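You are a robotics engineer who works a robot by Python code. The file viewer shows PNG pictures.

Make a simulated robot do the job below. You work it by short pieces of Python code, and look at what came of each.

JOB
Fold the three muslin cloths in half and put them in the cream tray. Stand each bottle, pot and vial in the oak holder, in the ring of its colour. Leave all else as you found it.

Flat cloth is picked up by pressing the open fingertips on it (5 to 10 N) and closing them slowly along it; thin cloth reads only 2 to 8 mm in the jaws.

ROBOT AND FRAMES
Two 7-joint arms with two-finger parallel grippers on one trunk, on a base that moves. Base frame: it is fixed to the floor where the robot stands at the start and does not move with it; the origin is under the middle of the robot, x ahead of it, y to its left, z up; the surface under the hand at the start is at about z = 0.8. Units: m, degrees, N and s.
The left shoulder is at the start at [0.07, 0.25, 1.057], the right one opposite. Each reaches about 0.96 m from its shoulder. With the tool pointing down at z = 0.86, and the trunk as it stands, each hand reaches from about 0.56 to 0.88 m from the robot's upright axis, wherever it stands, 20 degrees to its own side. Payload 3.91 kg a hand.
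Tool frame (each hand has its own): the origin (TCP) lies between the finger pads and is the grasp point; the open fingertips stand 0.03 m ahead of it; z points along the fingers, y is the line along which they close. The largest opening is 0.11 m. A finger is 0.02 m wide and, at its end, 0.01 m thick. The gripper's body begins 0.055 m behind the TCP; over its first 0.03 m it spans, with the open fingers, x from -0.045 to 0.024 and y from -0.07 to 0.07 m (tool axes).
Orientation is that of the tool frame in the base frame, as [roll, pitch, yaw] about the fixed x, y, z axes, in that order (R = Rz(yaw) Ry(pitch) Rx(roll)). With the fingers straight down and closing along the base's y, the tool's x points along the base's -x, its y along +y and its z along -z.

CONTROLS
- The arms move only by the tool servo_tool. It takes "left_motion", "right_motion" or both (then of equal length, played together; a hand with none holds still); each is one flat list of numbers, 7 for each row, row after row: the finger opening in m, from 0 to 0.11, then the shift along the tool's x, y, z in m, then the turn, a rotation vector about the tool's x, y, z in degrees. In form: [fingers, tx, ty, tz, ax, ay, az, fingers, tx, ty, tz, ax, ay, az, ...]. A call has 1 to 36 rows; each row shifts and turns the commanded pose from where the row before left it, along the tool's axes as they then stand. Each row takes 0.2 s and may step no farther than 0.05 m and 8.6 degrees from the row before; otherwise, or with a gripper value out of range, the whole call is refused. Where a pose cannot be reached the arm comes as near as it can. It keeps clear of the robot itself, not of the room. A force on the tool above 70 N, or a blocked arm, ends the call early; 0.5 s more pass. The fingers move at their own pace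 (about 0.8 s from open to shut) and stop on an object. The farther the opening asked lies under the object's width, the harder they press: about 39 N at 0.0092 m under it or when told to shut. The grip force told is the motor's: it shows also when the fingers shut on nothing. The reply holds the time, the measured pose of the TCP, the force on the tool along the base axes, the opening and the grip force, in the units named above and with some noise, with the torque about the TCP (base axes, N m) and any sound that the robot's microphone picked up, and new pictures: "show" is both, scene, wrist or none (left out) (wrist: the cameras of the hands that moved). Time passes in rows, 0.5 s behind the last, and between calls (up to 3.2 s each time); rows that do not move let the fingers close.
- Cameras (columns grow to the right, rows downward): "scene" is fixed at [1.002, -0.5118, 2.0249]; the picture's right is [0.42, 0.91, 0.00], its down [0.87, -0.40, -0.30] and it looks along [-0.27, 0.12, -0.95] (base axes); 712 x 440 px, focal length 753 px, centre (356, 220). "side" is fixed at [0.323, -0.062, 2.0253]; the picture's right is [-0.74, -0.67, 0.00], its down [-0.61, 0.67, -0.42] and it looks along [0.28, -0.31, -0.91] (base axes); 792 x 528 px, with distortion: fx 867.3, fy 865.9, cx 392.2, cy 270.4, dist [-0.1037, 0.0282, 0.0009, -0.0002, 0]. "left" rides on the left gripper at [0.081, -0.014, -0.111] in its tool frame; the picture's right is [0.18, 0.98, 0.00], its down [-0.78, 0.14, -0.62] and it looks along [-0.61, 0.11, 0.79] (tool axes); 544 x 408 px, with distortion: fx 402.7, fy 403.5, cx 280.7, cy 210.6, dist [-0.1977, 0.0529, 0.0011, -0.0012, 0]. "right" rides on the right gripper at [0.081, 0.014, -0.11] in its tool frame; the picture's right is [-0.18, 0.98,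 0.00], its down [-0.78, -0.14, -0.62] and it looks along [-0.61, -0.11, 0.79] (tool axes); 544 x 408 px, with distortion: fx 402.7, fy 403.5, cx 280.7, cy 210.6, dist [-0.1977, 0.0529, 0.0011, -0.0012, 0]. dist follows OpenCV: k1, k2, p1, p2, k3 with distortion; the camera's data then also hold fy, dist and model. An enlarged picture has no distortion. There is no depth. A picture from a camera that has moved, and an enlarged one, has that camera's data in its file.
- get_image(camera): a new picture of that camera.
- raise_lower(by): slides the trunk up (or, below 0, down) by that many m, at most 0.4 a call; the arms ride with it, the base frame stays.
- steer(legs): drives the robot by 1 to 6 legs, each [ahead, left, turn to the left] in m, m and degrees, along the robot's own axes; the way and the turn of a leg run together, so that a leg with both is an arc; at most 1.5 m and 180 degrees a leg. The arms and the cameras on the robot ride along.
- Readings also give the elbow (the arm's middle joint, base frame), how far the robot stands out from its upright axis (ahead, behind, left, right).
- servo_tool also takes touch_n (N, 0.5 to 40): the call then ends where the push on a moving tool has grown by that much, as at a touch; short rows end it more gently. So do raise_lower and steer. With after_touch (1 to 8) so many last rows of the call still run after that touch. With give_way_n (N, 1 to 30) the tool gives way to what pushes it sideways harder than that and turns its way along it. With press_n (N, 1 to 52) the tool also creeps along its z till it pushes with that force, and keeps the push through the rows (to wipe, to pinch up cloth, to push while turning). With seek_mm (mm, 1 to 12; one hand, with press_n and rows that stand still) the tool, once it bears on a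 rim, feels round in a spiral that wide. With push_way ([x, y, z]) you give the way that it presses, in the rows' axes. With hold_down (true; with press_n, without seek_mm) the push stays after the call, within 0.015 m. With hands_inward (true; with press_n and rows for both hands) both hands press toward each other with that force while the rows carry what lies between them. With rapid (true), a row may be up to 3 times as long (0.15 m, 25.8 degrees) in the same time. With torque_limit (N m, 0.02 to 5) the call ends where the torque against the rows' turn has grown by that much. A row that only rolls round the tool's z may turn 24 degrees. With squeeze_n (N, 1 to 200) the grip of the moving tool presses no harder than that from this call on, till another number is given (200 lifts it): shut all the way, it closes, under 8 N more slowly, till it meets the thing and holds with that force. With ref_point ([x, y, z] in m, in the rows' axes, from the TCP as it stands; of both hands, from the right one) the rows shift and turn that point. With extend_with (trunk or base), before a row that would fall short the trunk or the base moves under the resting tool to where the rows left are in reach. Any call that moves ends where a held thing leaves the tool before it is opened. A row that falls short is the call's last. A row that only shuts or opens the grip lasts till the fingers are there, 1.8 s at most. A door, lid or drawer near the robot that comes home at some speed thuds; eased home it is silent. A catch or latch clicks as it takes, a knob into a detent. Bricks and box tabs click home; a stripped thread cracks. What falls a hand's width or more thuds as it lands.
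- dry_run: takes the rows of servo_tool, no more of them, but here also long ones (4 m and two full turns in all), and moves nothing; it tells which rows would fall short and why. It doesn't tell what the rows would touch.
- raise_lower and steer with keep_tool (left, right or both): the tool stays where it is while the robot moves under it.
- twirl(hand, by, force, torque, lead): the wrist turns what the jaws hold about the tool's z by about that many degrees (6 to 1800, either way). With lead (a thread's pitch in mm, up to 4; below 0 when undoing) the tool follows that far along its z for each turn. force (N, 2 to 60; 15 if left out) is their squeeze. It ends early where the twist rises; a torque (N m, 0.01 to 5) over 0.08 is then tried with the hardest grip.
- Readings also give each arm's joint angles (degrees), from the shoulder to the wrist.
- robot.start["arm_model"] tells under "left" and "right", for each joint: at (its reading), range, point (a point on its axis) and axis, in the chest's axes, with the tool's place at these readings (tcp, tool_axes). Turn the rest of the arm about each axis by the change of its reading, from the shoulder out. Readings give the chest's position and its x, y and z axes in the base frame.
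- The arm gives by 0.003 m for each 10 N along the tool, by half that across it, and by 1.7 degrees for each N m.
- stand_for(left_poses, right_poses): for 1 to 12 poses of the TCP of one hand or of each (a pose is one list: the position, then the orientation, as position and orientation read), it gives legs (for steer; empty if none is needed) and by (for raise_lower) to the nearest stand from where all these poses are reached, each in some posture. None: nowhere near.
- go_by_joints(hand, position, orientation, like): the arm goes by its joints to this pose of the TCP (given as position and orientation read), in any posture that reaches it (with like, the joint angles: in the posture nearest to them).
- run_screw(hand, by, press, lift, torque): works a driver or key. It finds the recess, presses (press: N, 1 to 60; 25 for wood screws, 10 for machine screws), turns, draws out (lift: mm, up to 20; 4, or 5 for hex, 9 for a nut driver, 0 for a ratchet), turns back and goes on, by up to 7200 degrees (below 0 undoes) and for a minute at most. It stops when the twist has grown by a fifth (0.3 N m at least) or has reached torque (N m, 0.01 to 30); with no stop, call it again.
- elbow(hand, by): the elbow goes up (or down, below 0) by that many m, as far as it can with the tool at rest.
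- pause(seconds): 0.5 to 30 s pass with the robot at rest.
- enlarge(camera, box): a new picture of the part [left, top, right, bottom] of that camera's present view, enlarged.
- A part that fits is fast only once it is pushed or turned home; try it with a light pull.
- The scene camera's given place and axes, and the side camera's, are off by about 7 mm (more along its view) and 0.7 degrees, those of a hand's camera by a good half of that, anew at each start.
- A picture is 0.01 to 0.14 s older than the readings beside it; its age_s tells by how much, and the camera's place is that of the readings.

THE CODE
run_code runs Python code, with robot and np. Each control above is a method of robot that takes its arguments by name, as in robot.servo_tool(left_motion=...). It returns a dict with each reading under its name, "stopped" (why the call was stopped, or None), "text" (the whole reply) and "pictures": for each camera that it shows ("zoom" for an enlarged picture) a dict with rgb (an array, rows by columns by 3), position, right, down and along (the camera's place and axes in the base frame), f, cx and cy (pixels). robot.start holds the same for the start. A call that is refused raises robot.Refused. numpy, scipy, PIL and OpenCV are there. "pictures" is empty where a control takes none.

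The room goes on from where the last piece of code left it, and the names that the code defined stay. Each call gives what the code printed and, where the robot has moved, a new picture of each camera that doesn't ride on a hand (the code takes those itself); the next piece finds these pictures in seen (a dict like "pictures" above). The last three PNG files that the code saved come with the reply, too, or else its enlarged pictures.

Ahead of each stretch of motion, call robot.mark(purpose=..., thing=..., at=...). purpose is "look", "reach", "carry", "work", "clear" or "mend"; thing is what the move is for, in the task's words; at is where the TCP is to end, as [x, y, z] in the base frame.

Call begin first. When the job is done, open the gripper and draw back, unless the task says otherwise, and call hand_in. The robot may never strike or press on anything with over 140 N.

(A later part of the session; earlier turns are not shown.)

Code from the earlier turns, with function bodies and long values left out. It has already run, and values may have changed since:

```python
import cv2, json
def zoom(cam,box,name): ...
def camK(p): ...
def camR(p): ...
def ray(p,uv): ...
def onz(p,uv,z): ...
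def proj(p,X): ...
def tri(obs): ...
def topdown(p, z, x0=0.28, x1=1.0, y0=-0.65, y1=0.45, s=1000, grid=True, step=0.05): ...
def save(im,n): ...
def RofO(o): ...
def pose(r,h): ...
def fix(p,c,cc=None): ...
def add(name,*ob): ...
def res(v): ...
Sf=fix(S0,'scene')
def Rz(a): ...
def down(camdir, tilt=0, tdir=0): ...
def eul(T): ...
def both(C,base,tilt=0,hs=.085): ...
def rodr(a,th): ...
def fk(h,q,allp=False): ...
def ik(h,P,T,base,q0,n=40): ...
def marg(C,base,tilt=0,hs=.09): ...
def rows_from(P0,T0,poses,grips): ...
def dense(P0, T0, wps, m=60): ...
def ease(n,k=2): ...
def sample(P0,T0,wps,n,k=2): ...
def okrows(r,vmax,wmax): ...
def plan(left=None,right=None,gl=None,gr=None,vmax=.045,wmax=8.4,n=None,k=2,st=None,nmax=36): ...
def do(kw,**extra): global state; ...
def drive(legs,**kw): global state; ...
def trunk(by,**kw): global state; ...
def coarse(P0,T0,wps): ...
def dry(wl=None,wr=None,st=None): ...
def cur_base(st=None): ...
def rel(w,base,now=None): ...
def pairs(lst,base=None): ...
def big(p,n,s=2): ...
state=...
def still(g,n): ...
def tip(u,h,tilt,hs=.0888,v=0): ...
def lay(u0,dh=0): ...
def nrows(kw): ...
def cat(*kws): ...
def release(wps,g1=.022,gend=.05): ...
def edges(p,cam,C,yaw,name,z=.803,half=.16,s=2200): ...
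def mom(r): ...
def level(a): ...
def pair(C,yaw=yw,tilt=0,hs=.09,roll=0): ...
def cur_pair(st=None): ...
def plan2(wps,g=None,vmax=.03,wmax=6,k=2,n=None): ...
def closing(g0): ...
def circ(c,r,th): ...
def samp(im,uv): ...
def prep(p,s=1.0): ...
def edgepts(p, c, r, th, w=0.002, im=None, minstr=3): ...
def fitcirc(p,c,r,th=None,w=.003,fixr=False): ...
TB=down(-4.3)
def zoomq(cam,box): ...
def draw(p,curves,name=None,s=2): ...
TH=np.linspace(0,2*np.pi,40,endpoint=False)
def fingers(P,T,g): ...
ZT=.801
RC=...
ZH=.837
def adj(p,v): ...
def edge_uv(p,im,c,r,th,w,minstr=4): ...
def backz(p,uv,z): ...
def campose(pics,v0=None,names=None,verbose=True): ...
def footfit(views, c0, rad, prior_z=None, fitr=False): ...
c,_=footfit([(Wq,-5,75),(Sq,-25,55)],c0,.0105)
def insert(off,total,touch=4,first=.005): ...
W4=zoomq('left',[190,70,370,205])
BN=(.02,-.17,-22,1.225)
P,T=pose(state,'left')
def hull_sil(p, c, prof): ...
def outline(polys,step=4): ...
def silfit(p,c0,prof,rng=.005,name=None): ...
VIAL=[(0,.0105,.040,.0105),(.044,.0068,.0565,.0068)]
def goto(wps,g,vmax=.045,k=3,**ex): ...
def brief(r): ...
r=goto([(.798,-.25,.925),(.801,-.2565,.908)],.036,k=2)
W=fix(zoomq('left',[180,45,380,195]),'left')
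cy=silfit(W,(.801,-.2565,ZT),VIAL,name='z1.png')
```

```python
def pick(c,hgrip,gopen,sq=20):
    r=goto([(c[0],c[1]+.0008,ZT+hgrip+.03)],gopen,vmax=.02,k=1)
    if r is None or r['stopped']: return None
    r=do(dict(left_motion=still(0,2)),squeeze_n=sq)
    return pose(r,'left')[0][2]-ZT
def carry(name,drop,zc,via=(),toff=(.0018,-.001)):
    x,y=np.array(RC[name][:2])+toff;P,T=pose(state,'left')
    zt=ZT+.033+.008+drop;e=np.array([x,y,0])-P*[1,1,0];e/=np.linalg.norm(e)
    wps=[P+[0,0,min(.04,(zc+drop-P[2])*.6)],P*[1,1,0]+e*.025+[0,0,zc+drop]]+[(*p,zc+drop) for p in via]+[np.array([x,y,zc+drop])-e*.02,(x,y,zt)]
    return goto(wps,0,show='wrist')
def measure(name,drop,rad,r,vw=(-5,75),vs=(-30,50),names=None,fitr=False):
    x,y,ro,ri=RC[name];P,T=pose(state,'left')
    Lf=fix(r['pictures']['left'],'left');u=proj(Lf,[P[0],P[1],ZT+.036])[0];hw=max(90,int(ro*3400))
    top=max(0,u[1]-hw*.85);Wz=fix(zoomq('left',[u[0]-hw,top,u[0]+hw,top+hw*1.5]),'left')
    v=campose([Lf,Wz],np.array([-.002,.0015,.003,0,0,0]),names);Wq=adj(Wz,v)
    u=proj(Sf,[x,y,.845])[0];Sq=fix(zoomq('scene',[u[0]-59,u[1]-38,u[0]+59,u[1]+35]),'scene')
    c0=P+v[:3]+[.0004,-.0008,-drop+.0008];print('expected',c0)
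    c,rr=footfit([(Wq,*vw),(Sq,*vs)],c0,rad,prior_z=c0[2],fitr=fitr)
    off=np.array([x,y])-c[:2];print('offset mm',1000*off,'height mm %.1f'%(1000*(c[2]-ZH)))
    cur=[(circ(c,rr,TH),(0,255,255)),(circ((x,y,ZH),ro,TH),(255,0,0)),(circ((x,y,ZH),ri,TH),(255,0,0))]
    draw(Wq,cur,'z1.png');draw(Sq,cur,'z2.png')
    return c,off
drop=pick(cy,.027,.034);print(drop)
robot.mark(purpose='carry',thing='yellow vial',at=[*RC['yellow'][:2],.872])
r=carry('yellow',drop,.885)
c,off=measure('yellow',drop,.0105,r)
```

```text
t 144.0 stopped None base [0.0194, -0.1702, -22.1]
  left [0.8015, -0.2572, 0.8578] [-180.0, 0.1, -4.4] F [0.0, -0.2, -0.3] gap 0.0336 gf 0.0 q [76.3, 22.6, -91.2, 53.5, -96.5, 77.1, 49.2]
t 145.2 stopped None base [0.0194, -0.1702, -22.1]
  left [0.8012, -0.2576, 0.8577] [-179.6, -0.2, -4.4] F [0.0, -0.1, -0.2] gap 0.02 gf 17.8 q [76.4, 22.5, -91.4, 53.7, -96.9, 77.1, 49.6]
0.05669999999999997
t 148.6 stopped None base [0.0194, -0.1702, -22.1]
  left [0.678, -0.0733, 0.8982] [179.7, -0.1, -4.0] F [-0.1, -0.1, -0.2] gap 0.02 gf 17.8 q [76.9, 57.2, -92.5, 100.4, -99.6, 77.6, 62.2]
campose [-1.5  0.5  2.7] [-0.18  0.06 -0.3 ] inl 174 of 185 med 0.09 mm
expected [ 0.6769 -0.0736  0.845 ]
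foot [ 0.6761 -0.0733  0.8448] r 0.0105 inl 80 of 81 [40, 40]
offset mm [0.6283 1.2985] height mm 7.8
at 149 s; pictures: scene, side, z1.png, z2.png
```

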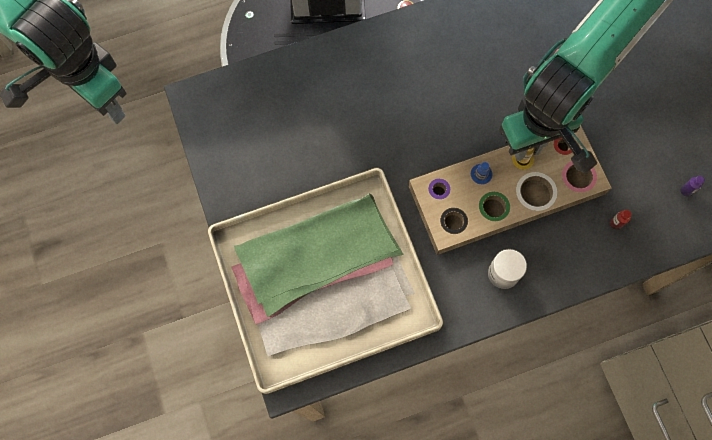

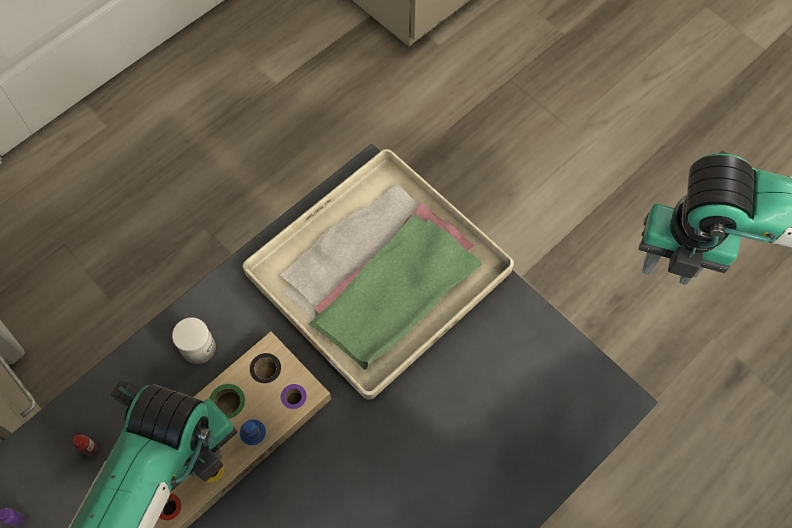

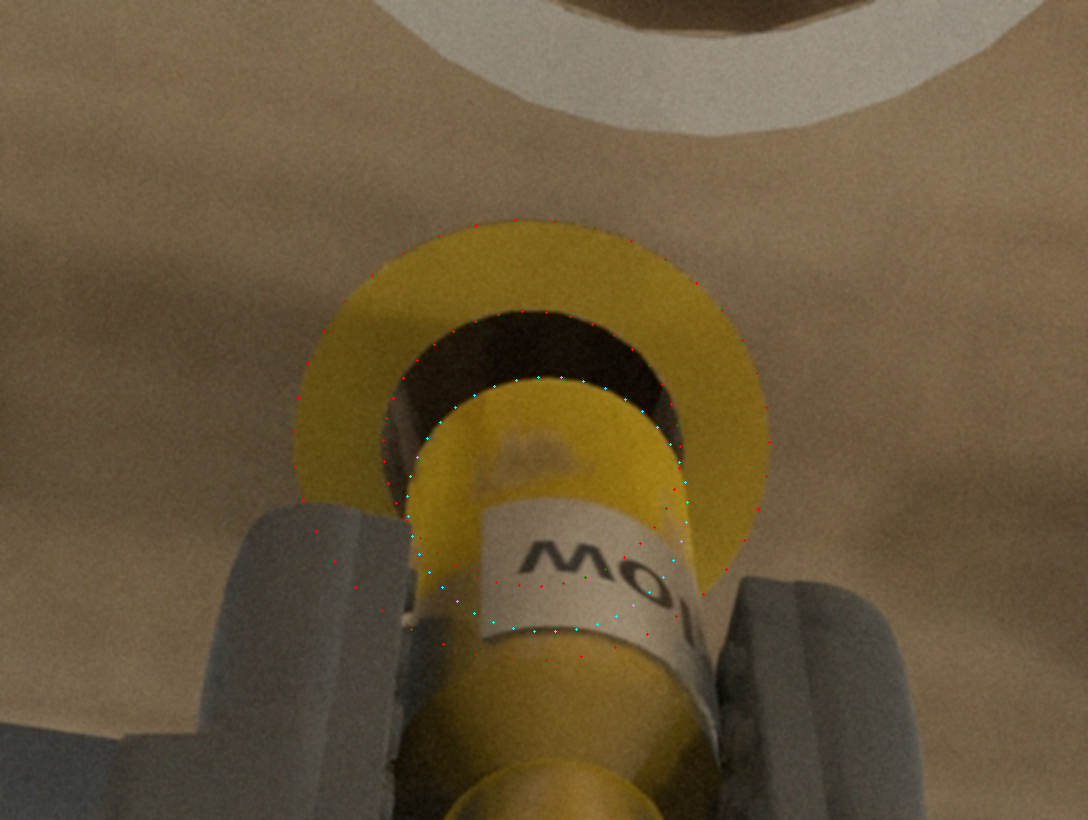

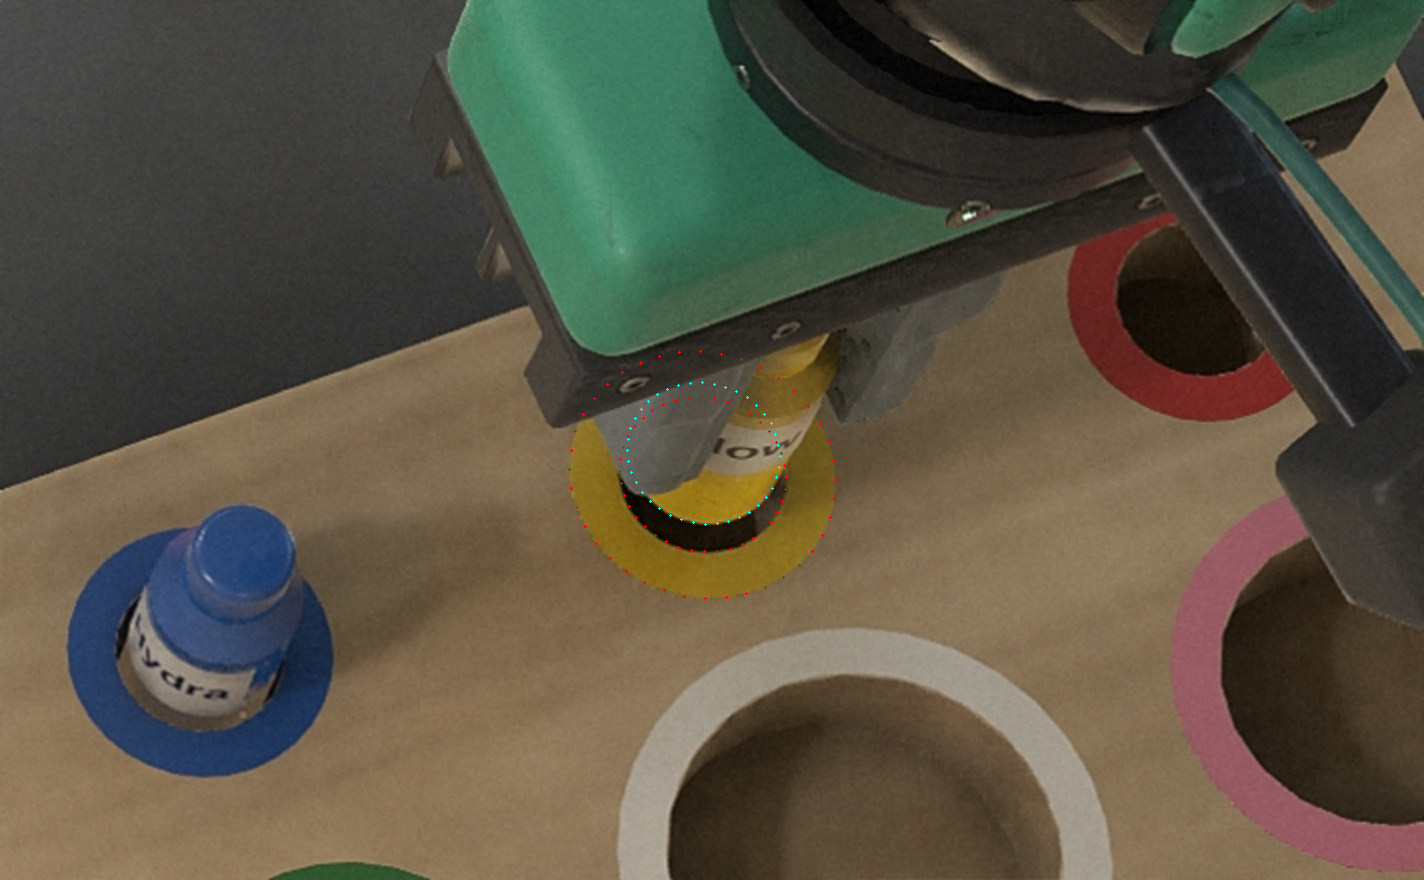

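```python
def leave(gopen,wps,gnext,up=.045):
    P,T=pose(state,'left')
    kw=cat(dict(left_motion=still(gopen,1)),plan(left=[(P+[0,0,up],TB)]+[(p,TB) for p in wps],gl=lambda u:gopen if u<.4 else gnext,vmax=.045,k=3))
    t=robot.dry_run(**kw)['text']
    if not t.startswith('every'): print('NOT RUN',t);return None
    return do(kw,show='wrist')
h=c[2]-ZH
r,d=insert(off,h+.0225)
if -d[2]>h+.016:
    robot.mark(purpose='reach',thing='red vial',at=[.836,.025,.858])
    r=leave(.034,[(.76,-.02,.935),(.828,.02,.922),(.8365,.0245,.908)],.034)
    W=fix(zoomq('left',[180,45,380,195]),'left')
    cr=silfit(W,(.8365,.0245,ZT),VIAL,name='z1.png')
```

```text
t 150.9 stopped stopped in row 8 (left hand): the force on the tool changed by as much as was asked; the commanded pose now lies on the row's line, as far along as the tool got base [0.0194, -0.1702, -22.1]
  left [0.6784, -0.0727, 0.8716] [179.6, 0.0, -3.9] F [0.2, 0.2, -0.1] gap 0.02 gf 17.2 q [74.5, 56.4, -93.1, 98.8, -101.2, 75.2, 61.9]
moved mm [  0.4   0.6 -26.6]
t 153.8 stopped None base [0.0194, -0.1702, -22.1]
  left [0.8375, 0.0243, 0.908] [-180.0, -0.1, -4.5] F [0.0, -0.3, 0.1] gap 0.0336 gf 0.1 q [78.1, 52.4, -89.1, 66.3, -93.3, 79.0, 31.4]
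silfit [0.8375 0.026  0.801 ] score 5.75
at 154 s; pictures: scene, side, z1.png
```

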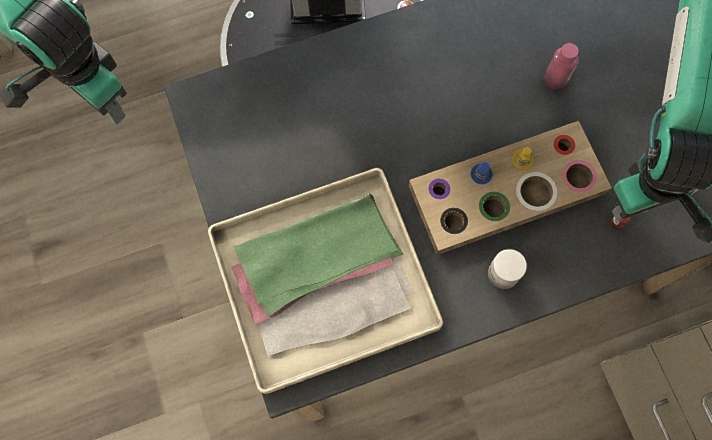

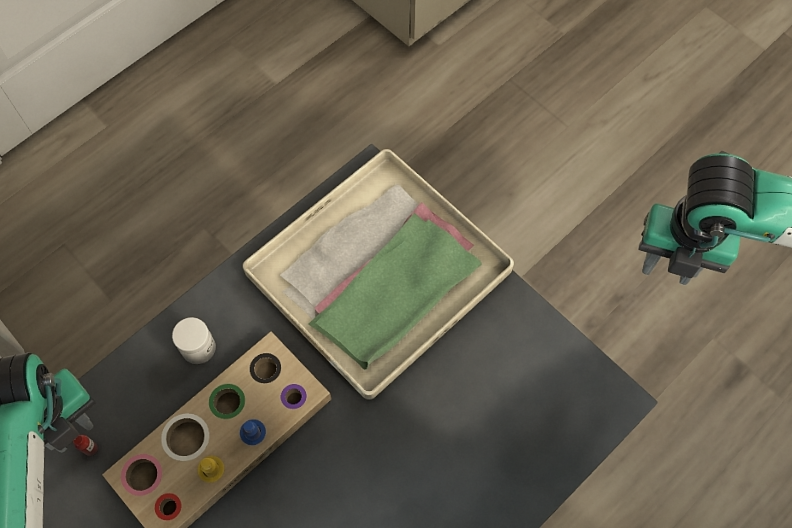

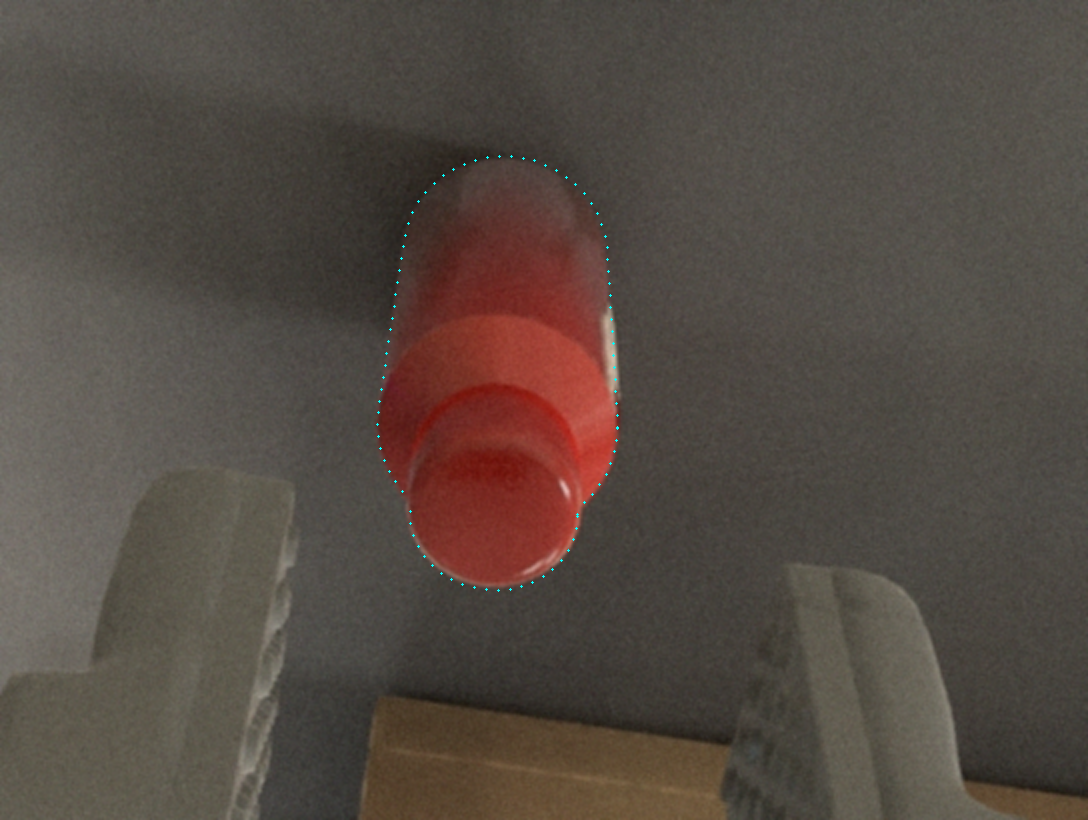

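```python
drop=pick(cr,.027,.034);print(drop)
robot.mark(purpose='carry',thing='red vial',at=[*RC['red'][:2],.872])
r=carry('red',drop,.862,toff=(.002,0))
c,off=measure('red',drop,.0105,r)
```

```text
t 155.0 stopped None base [0.0194, -0.1702, -22.1]
  left [0.8376, 0.0271, 0.8579] [-180.0, -0.1, -4.5] F [-0.2, -0.1, 0.2] gap 0.0336 gf 0.0 q [73.8, 50.7, -89.4, 62.9, -93.8, 74.4, 30.0]
t 156.2 stopped None base [0.0194, -0.1702, -22.1]
  left [0.8376, 0.0272, 0.858] [180.0, 0.2, -4.4] F [-0.4, -0.3, 0.5] gap 0.0196 gf 18.0 q [73.8, 50.6, -89.4, 62.6, -93.7, 74.7, 29.8]
0.05699999999999994
t 158.4 stopped None base [0.0194, -0.1702, -22.1]
  left [0.6837, 0.0027, 0.8985] [-179.8, 0.1, -4.5] F [-0.3, -0.1, 0.1] gap 0.0196 gf 16.9 q [75.4, 65.6, -91.3, 101.0, -99.0, 76.9, 53.8]
campose [-0.2 -0.7  2.5] [ 0.12  0.45 -0.36] inl 108 of 114 med 0.07 mm
expected [0.6839 0.0012 0.8448]
foot [0.6827 0.0021 0.845 ] r 0.0105 inl 81 of 81 [40, 40]
offset mm [-0.3975  1.2024] height mm 8.0
at 158 s; pictures: scene, side, z1.png, z2.png
```

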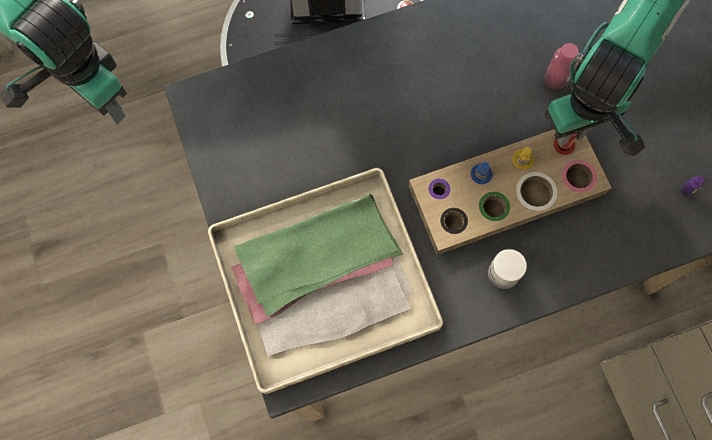

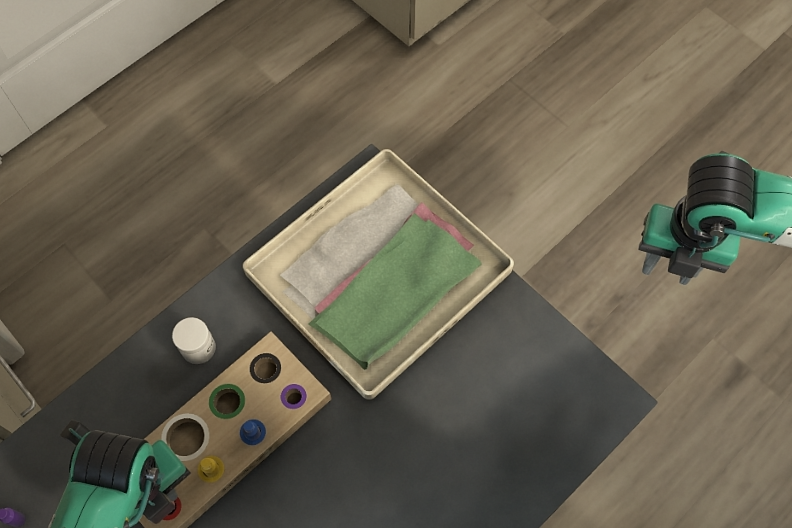

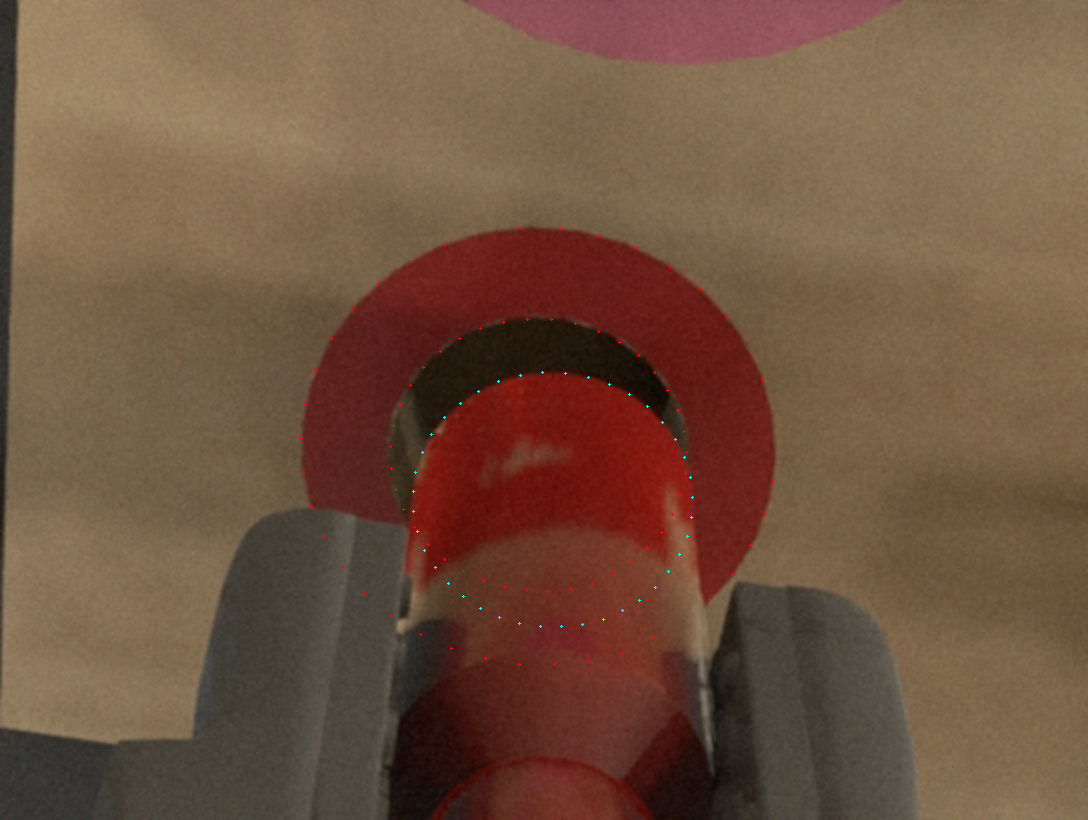

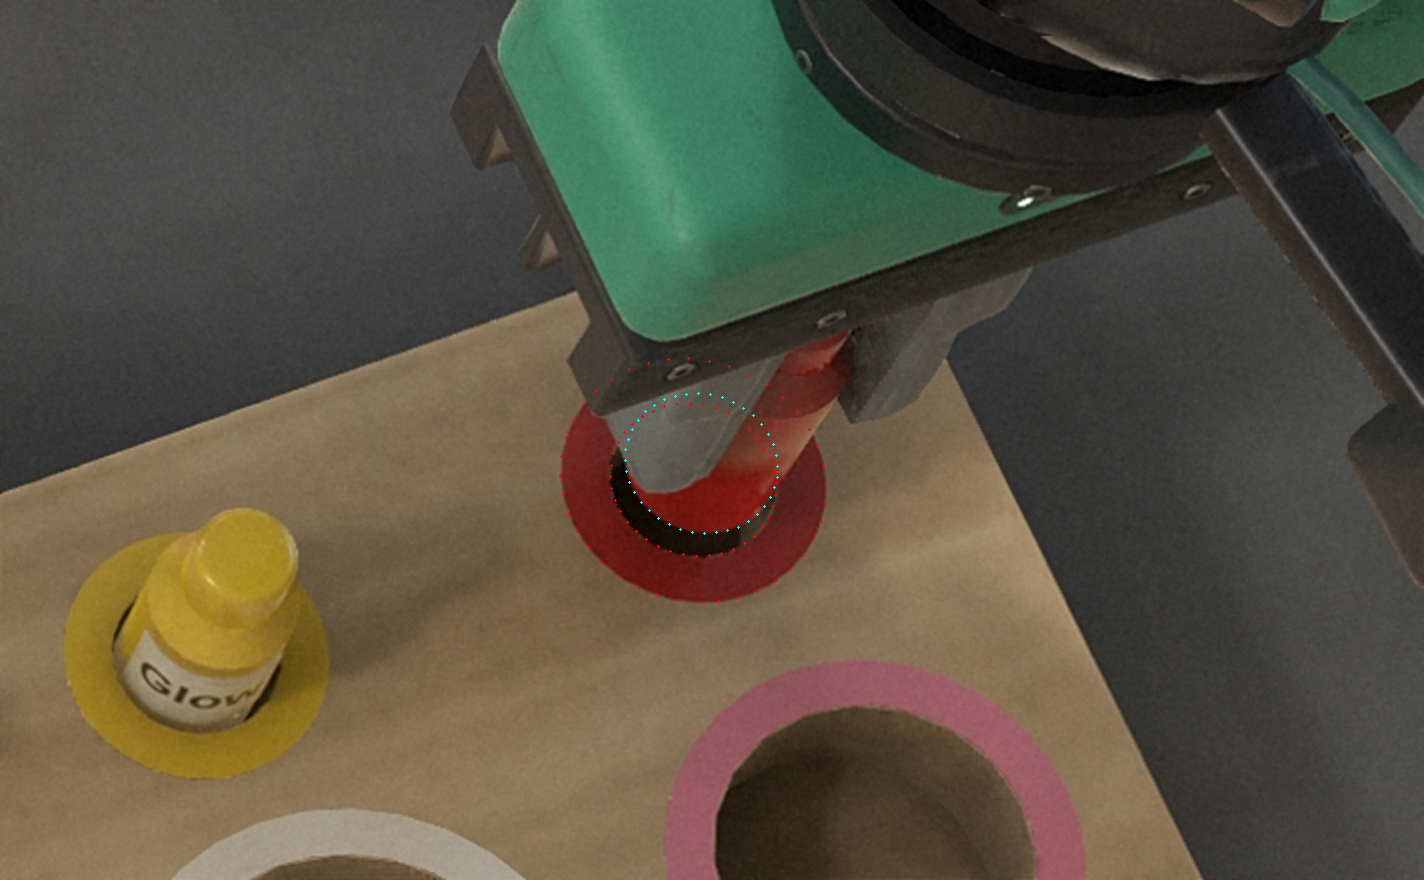

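```python
h=c[2]-ZH
r,d=insert(off,h+.0225)
if -d[2]>h+.016:
    robot.mark(purpose='reach',thing='purple vial',at=[.834,.164,.858])
    r=leave(.034,[(.76,.08,.935),(.826,.156,.922),(.834,.164,.908)],.034)
    big(r['pictures']['left'],'left.png')
    W=fix(zoomq('left',[180,45,380,195]),'left')
    cp=silfit(W,(.834,.164,ZT),VIAL,name='z1.png')
```

```text
t 160.7 stopped stopped in row 8 (left hand): the force on the tool changed by as much as was asked; the commanded pose now lies on the row's line, as far along as the tool got base [0.0194, -0.1702, -22.1]
  left [0.684, 0.0049, 0.872] [-179.9, 0.1, -4.5] F [0.4, -0.3, -0.1] gap 0.0196 gf 17.4 q [72.9, 64.9, -91.9, 99.5, -100.4, 74.2, 53.6]
moved mm [  0.3   2.2 -26.5]
t 163.9 stopped None base [0.0194, -0.1702, -22.1]
  left [0.8332, 0.1641, 0.9082] [180.0, -0.1, -4.0] F [0.0, -0.4, 0.2] gap 0.0336 gf 0.2 q [76.9, 63.1, -88.7, 63.7, -90.8, 77.8, 18.5]
silfit [0.836  0.1635 0.801 ] score 4.61
at 164 s; pictures: scene, side, left.png, z1.png
```

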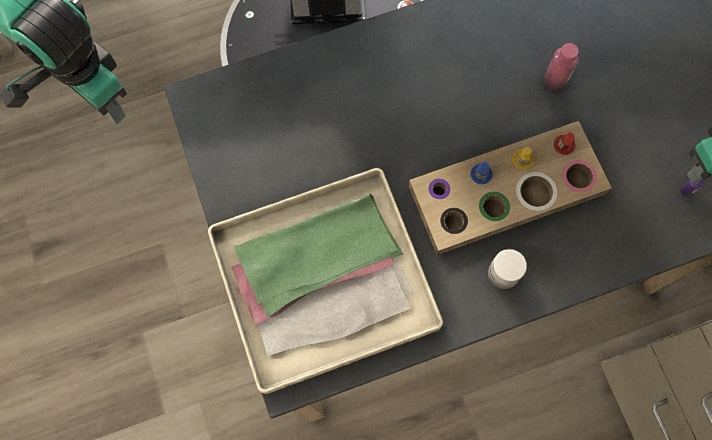

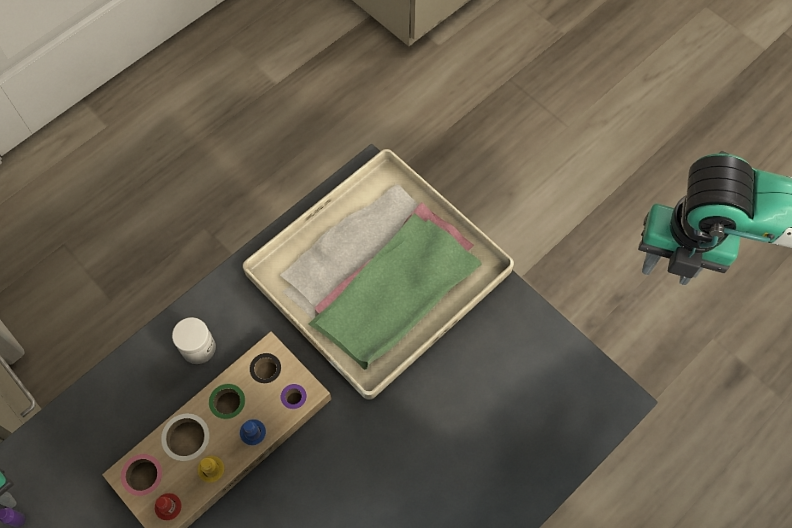

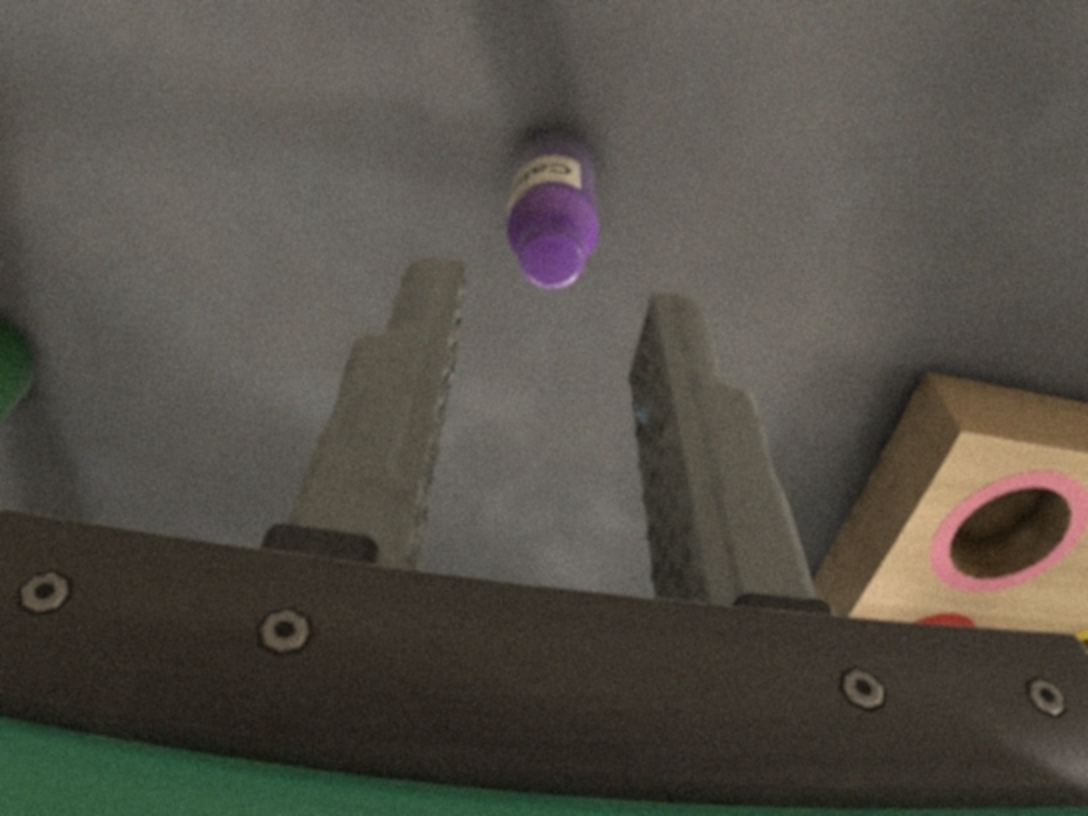

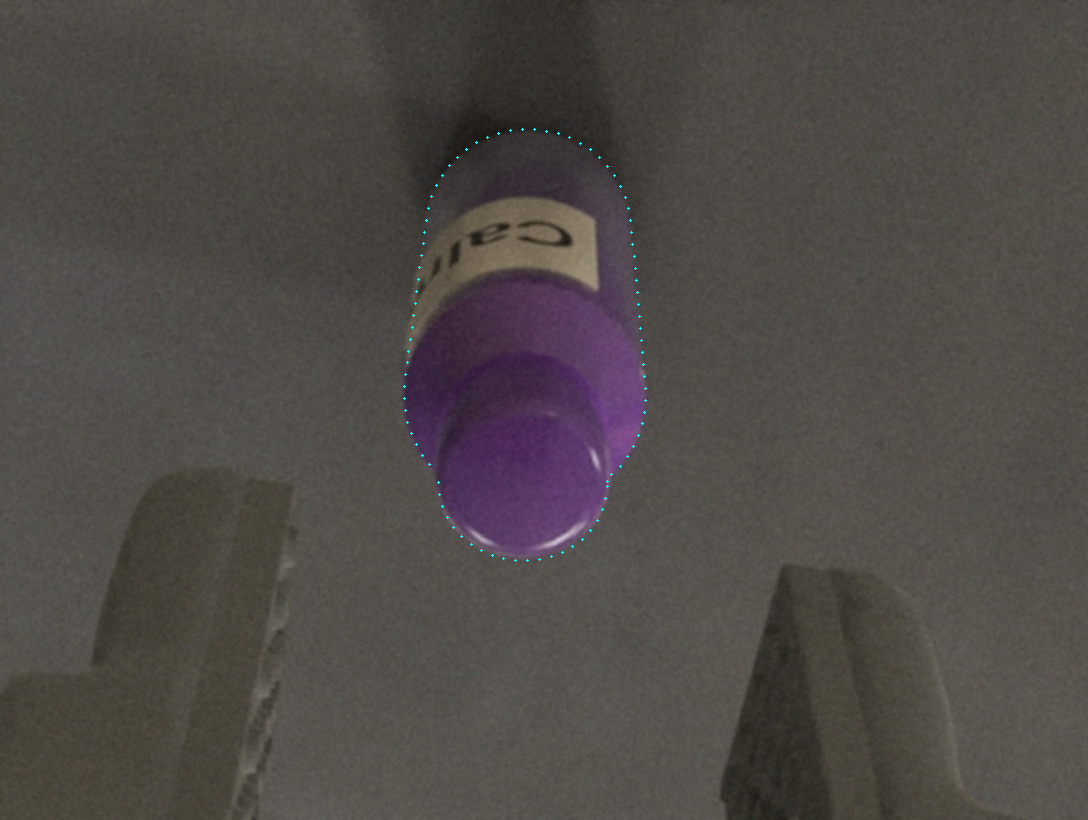

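```python
drop=pick(cp,.027,.034);print(drop)
robot.mark(purpose='carry',thing='purple vial',at=[*RC['purple'][:2],.872])
r=carry('purple',drop,.888,toff=(.002,-.0003))
c,off=measure('purple',drop,.0105,r,vs=(-25,50))
```

```text
t 165.2 stopped None base [0.0194, -0.1702, -22.1]
  left [0.8361, 0.1638, 0.8584] [-180.0, 0.1, -4.5] F [0.1, -0.3, 0.1] gap 0.0336 gf 0.0 q [72.3, 60.3, -88.9, 59.3, -90.2, 73.1, 16.2]
t 166.4 stopped None base [0.0194, -0.1702, -22.1]
  left [0.8359, 0.1647, 0.8575] [179.8, -0.2, -4.5] F [0.0, -0.2, 0.1] gap 0.0196 gf 17.5 q [72.1, 60.5, -88.8, 59.5, -90.1, 72.7, 16.1]
0.056499999999999995
t 171.1 stopped None base [0.0194, -0.1702, -22.1]
  left [0.6686, -0.2241, 0.8974] [-179.8, 0.3, -4.0] F [0.1, -0.2, -0.2] gap 0.0196 gf 17.9 q [76.5, 37.7, -90.4, 91.4, -100.9, 81.8, 72.3]
campose [-4.5  1.3  3.3] [-0.16 -0.96 -0.26] inl 128 of 138 med 0.11 mm
expected [ 0.6645 -0.2236  0.845 ]
foot [ 0.6669 -0.2234  0.8439] r 0.0105 inl 67 of 81 [40, 40]
offset mm [-1.6477  0.7901] height mm 6.9
at 171 s; pictures: scene, side, z1.png, z2.png
```

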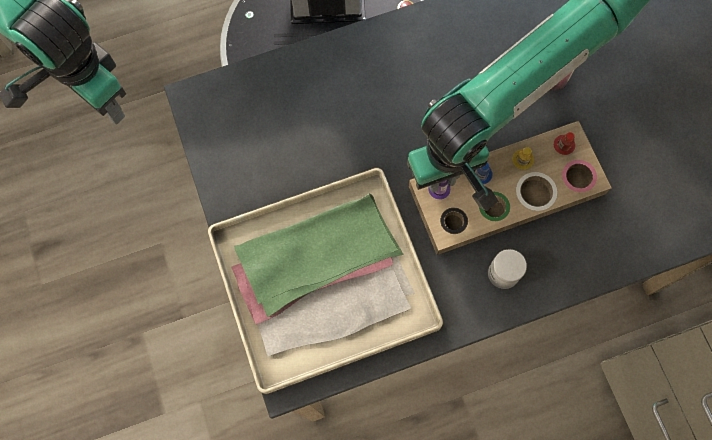

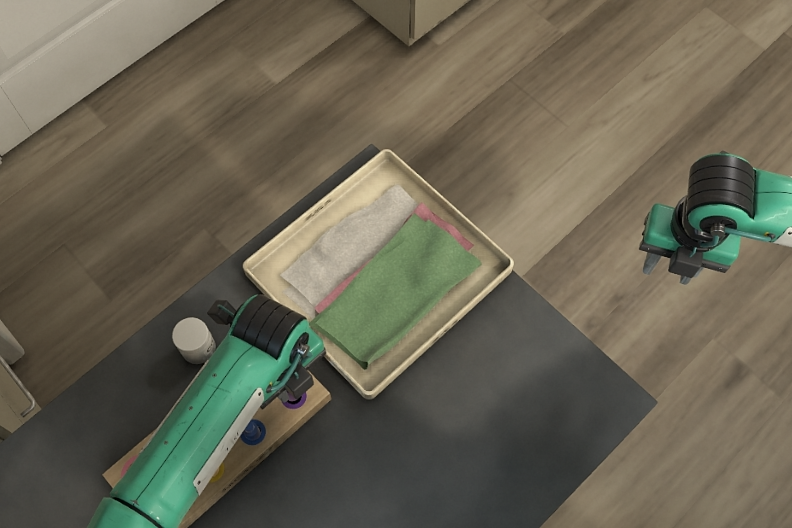

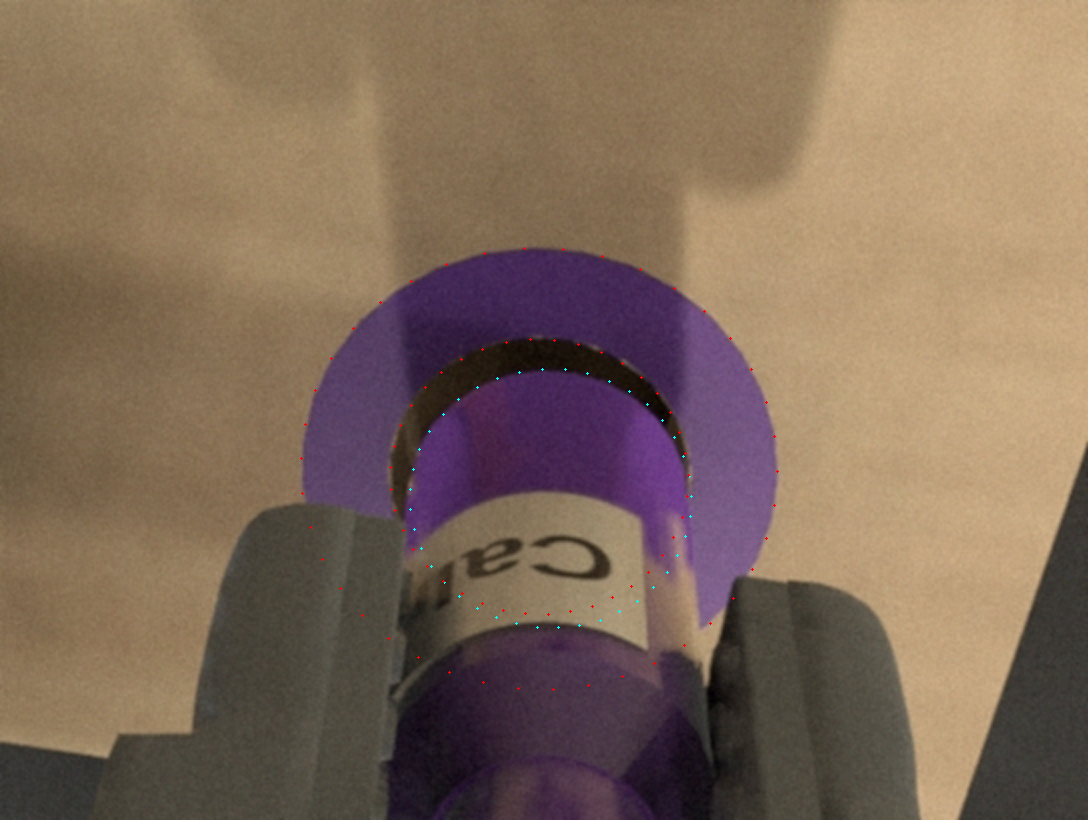

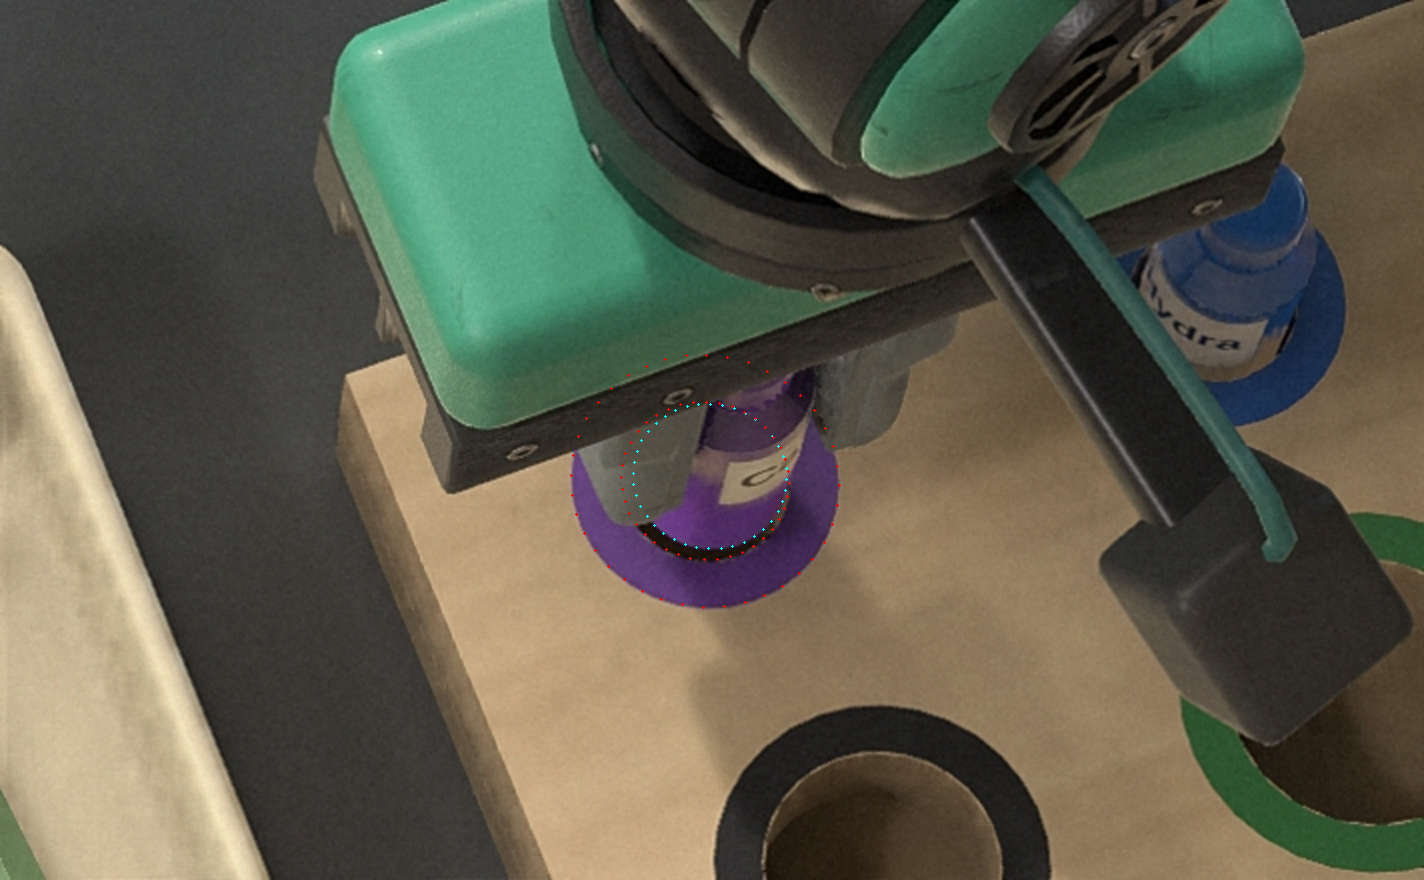

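```python
def insert2(off,h,depth,touch=4):
    P,T=pose(state,'left');d1=h-.003
    r=do(dict(left_motion=[0.,*map(float,T.T@[off[0],off[1],-d1*.6]),0,0,0,0.,*map(float,T.T@[0,0,-d1*.4]),0,0,0]))
    got=pose(state,'left')[0]-P;res=np.array(off)-got[:2];print('stage 1 moved',np.round(1000*got,1),'left over',np.round(1000*res,1))
    insert(res*.8,h+got[2]+depth+.0025,touch,first=.0025)
    d=pose(state,'left')[0]-P;print('depth mm %.1f'%(1000*(-d[2]-h)));return -d[2]-h
h=c[2]-ZH
dep=insert2(off,h,.02)
POT=[(0,.0258,.0585,.0257)]
if dep>.016:
    robot.mark(purpose='reach',thing='white pot',at=[.8345,-.185,.868])
    r=leave(.034,[(.76,-.2,.935),(.826,-.187,.925),(.8345,-.185,.912)],.072)
    big(r['pictures']['left'],'left.png')
    W=fix(zoomq('left',[160,20,400,200]),'left')
    cw=silfit(W,(.8345,-.185,ZT),POT,name='z1.png')
```

```text
t 171.9 stopped None base [0.0194, -0.1702, -22.1]
  left [0.6663, -0.223, 0.8938] [-179.8, 0.3, -4.0] F [-0.2, -0.2, -0.3] gap 0.0196 gf 18.1 q [76.2, 37.9, -90.6, 91.7, -101.2, 81.5, 72.5]
stage 1 moved [-2.3  1.1 -3.6] left over [ 0.7 -0.3]
t 174.0 stopped stopped in row 7 (left hand): the force on the tool changed by as much as was asked; the commanded pose now lies on the row's line, as far along as the tool got base [0.0194, -0.1702, -22.1]
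  left [0.6668, -0.2234, 0.8722] [-179.8, 0.3, -4.0] F [0.0, -0.1, 0.0] gap 0.0196 gf 18.0 q [74.5, 37.3, -91.1, 90.3, -102.5, 79.8, 72.1]
moved mm [  0.5  -0.4 -21.6]
depth mm 18.3
t 177.7 stopped None base [0.0194, -0.1702, -22.1]
  left [0.8348, -0.1851, 0.9127] [-179.9, 0.1, -4.3] F [-0.1, -0.2, -0.1] gap 0.0716 gf 0.0 q [78.9, 30.3, -86.9, 56.3, -96.7, 82.4, 43.7]
silfit [ 0.834  -0.1857  0.801 ] score 8.88
at 178 s; pictures: scene, side, left.png, z1.png
```

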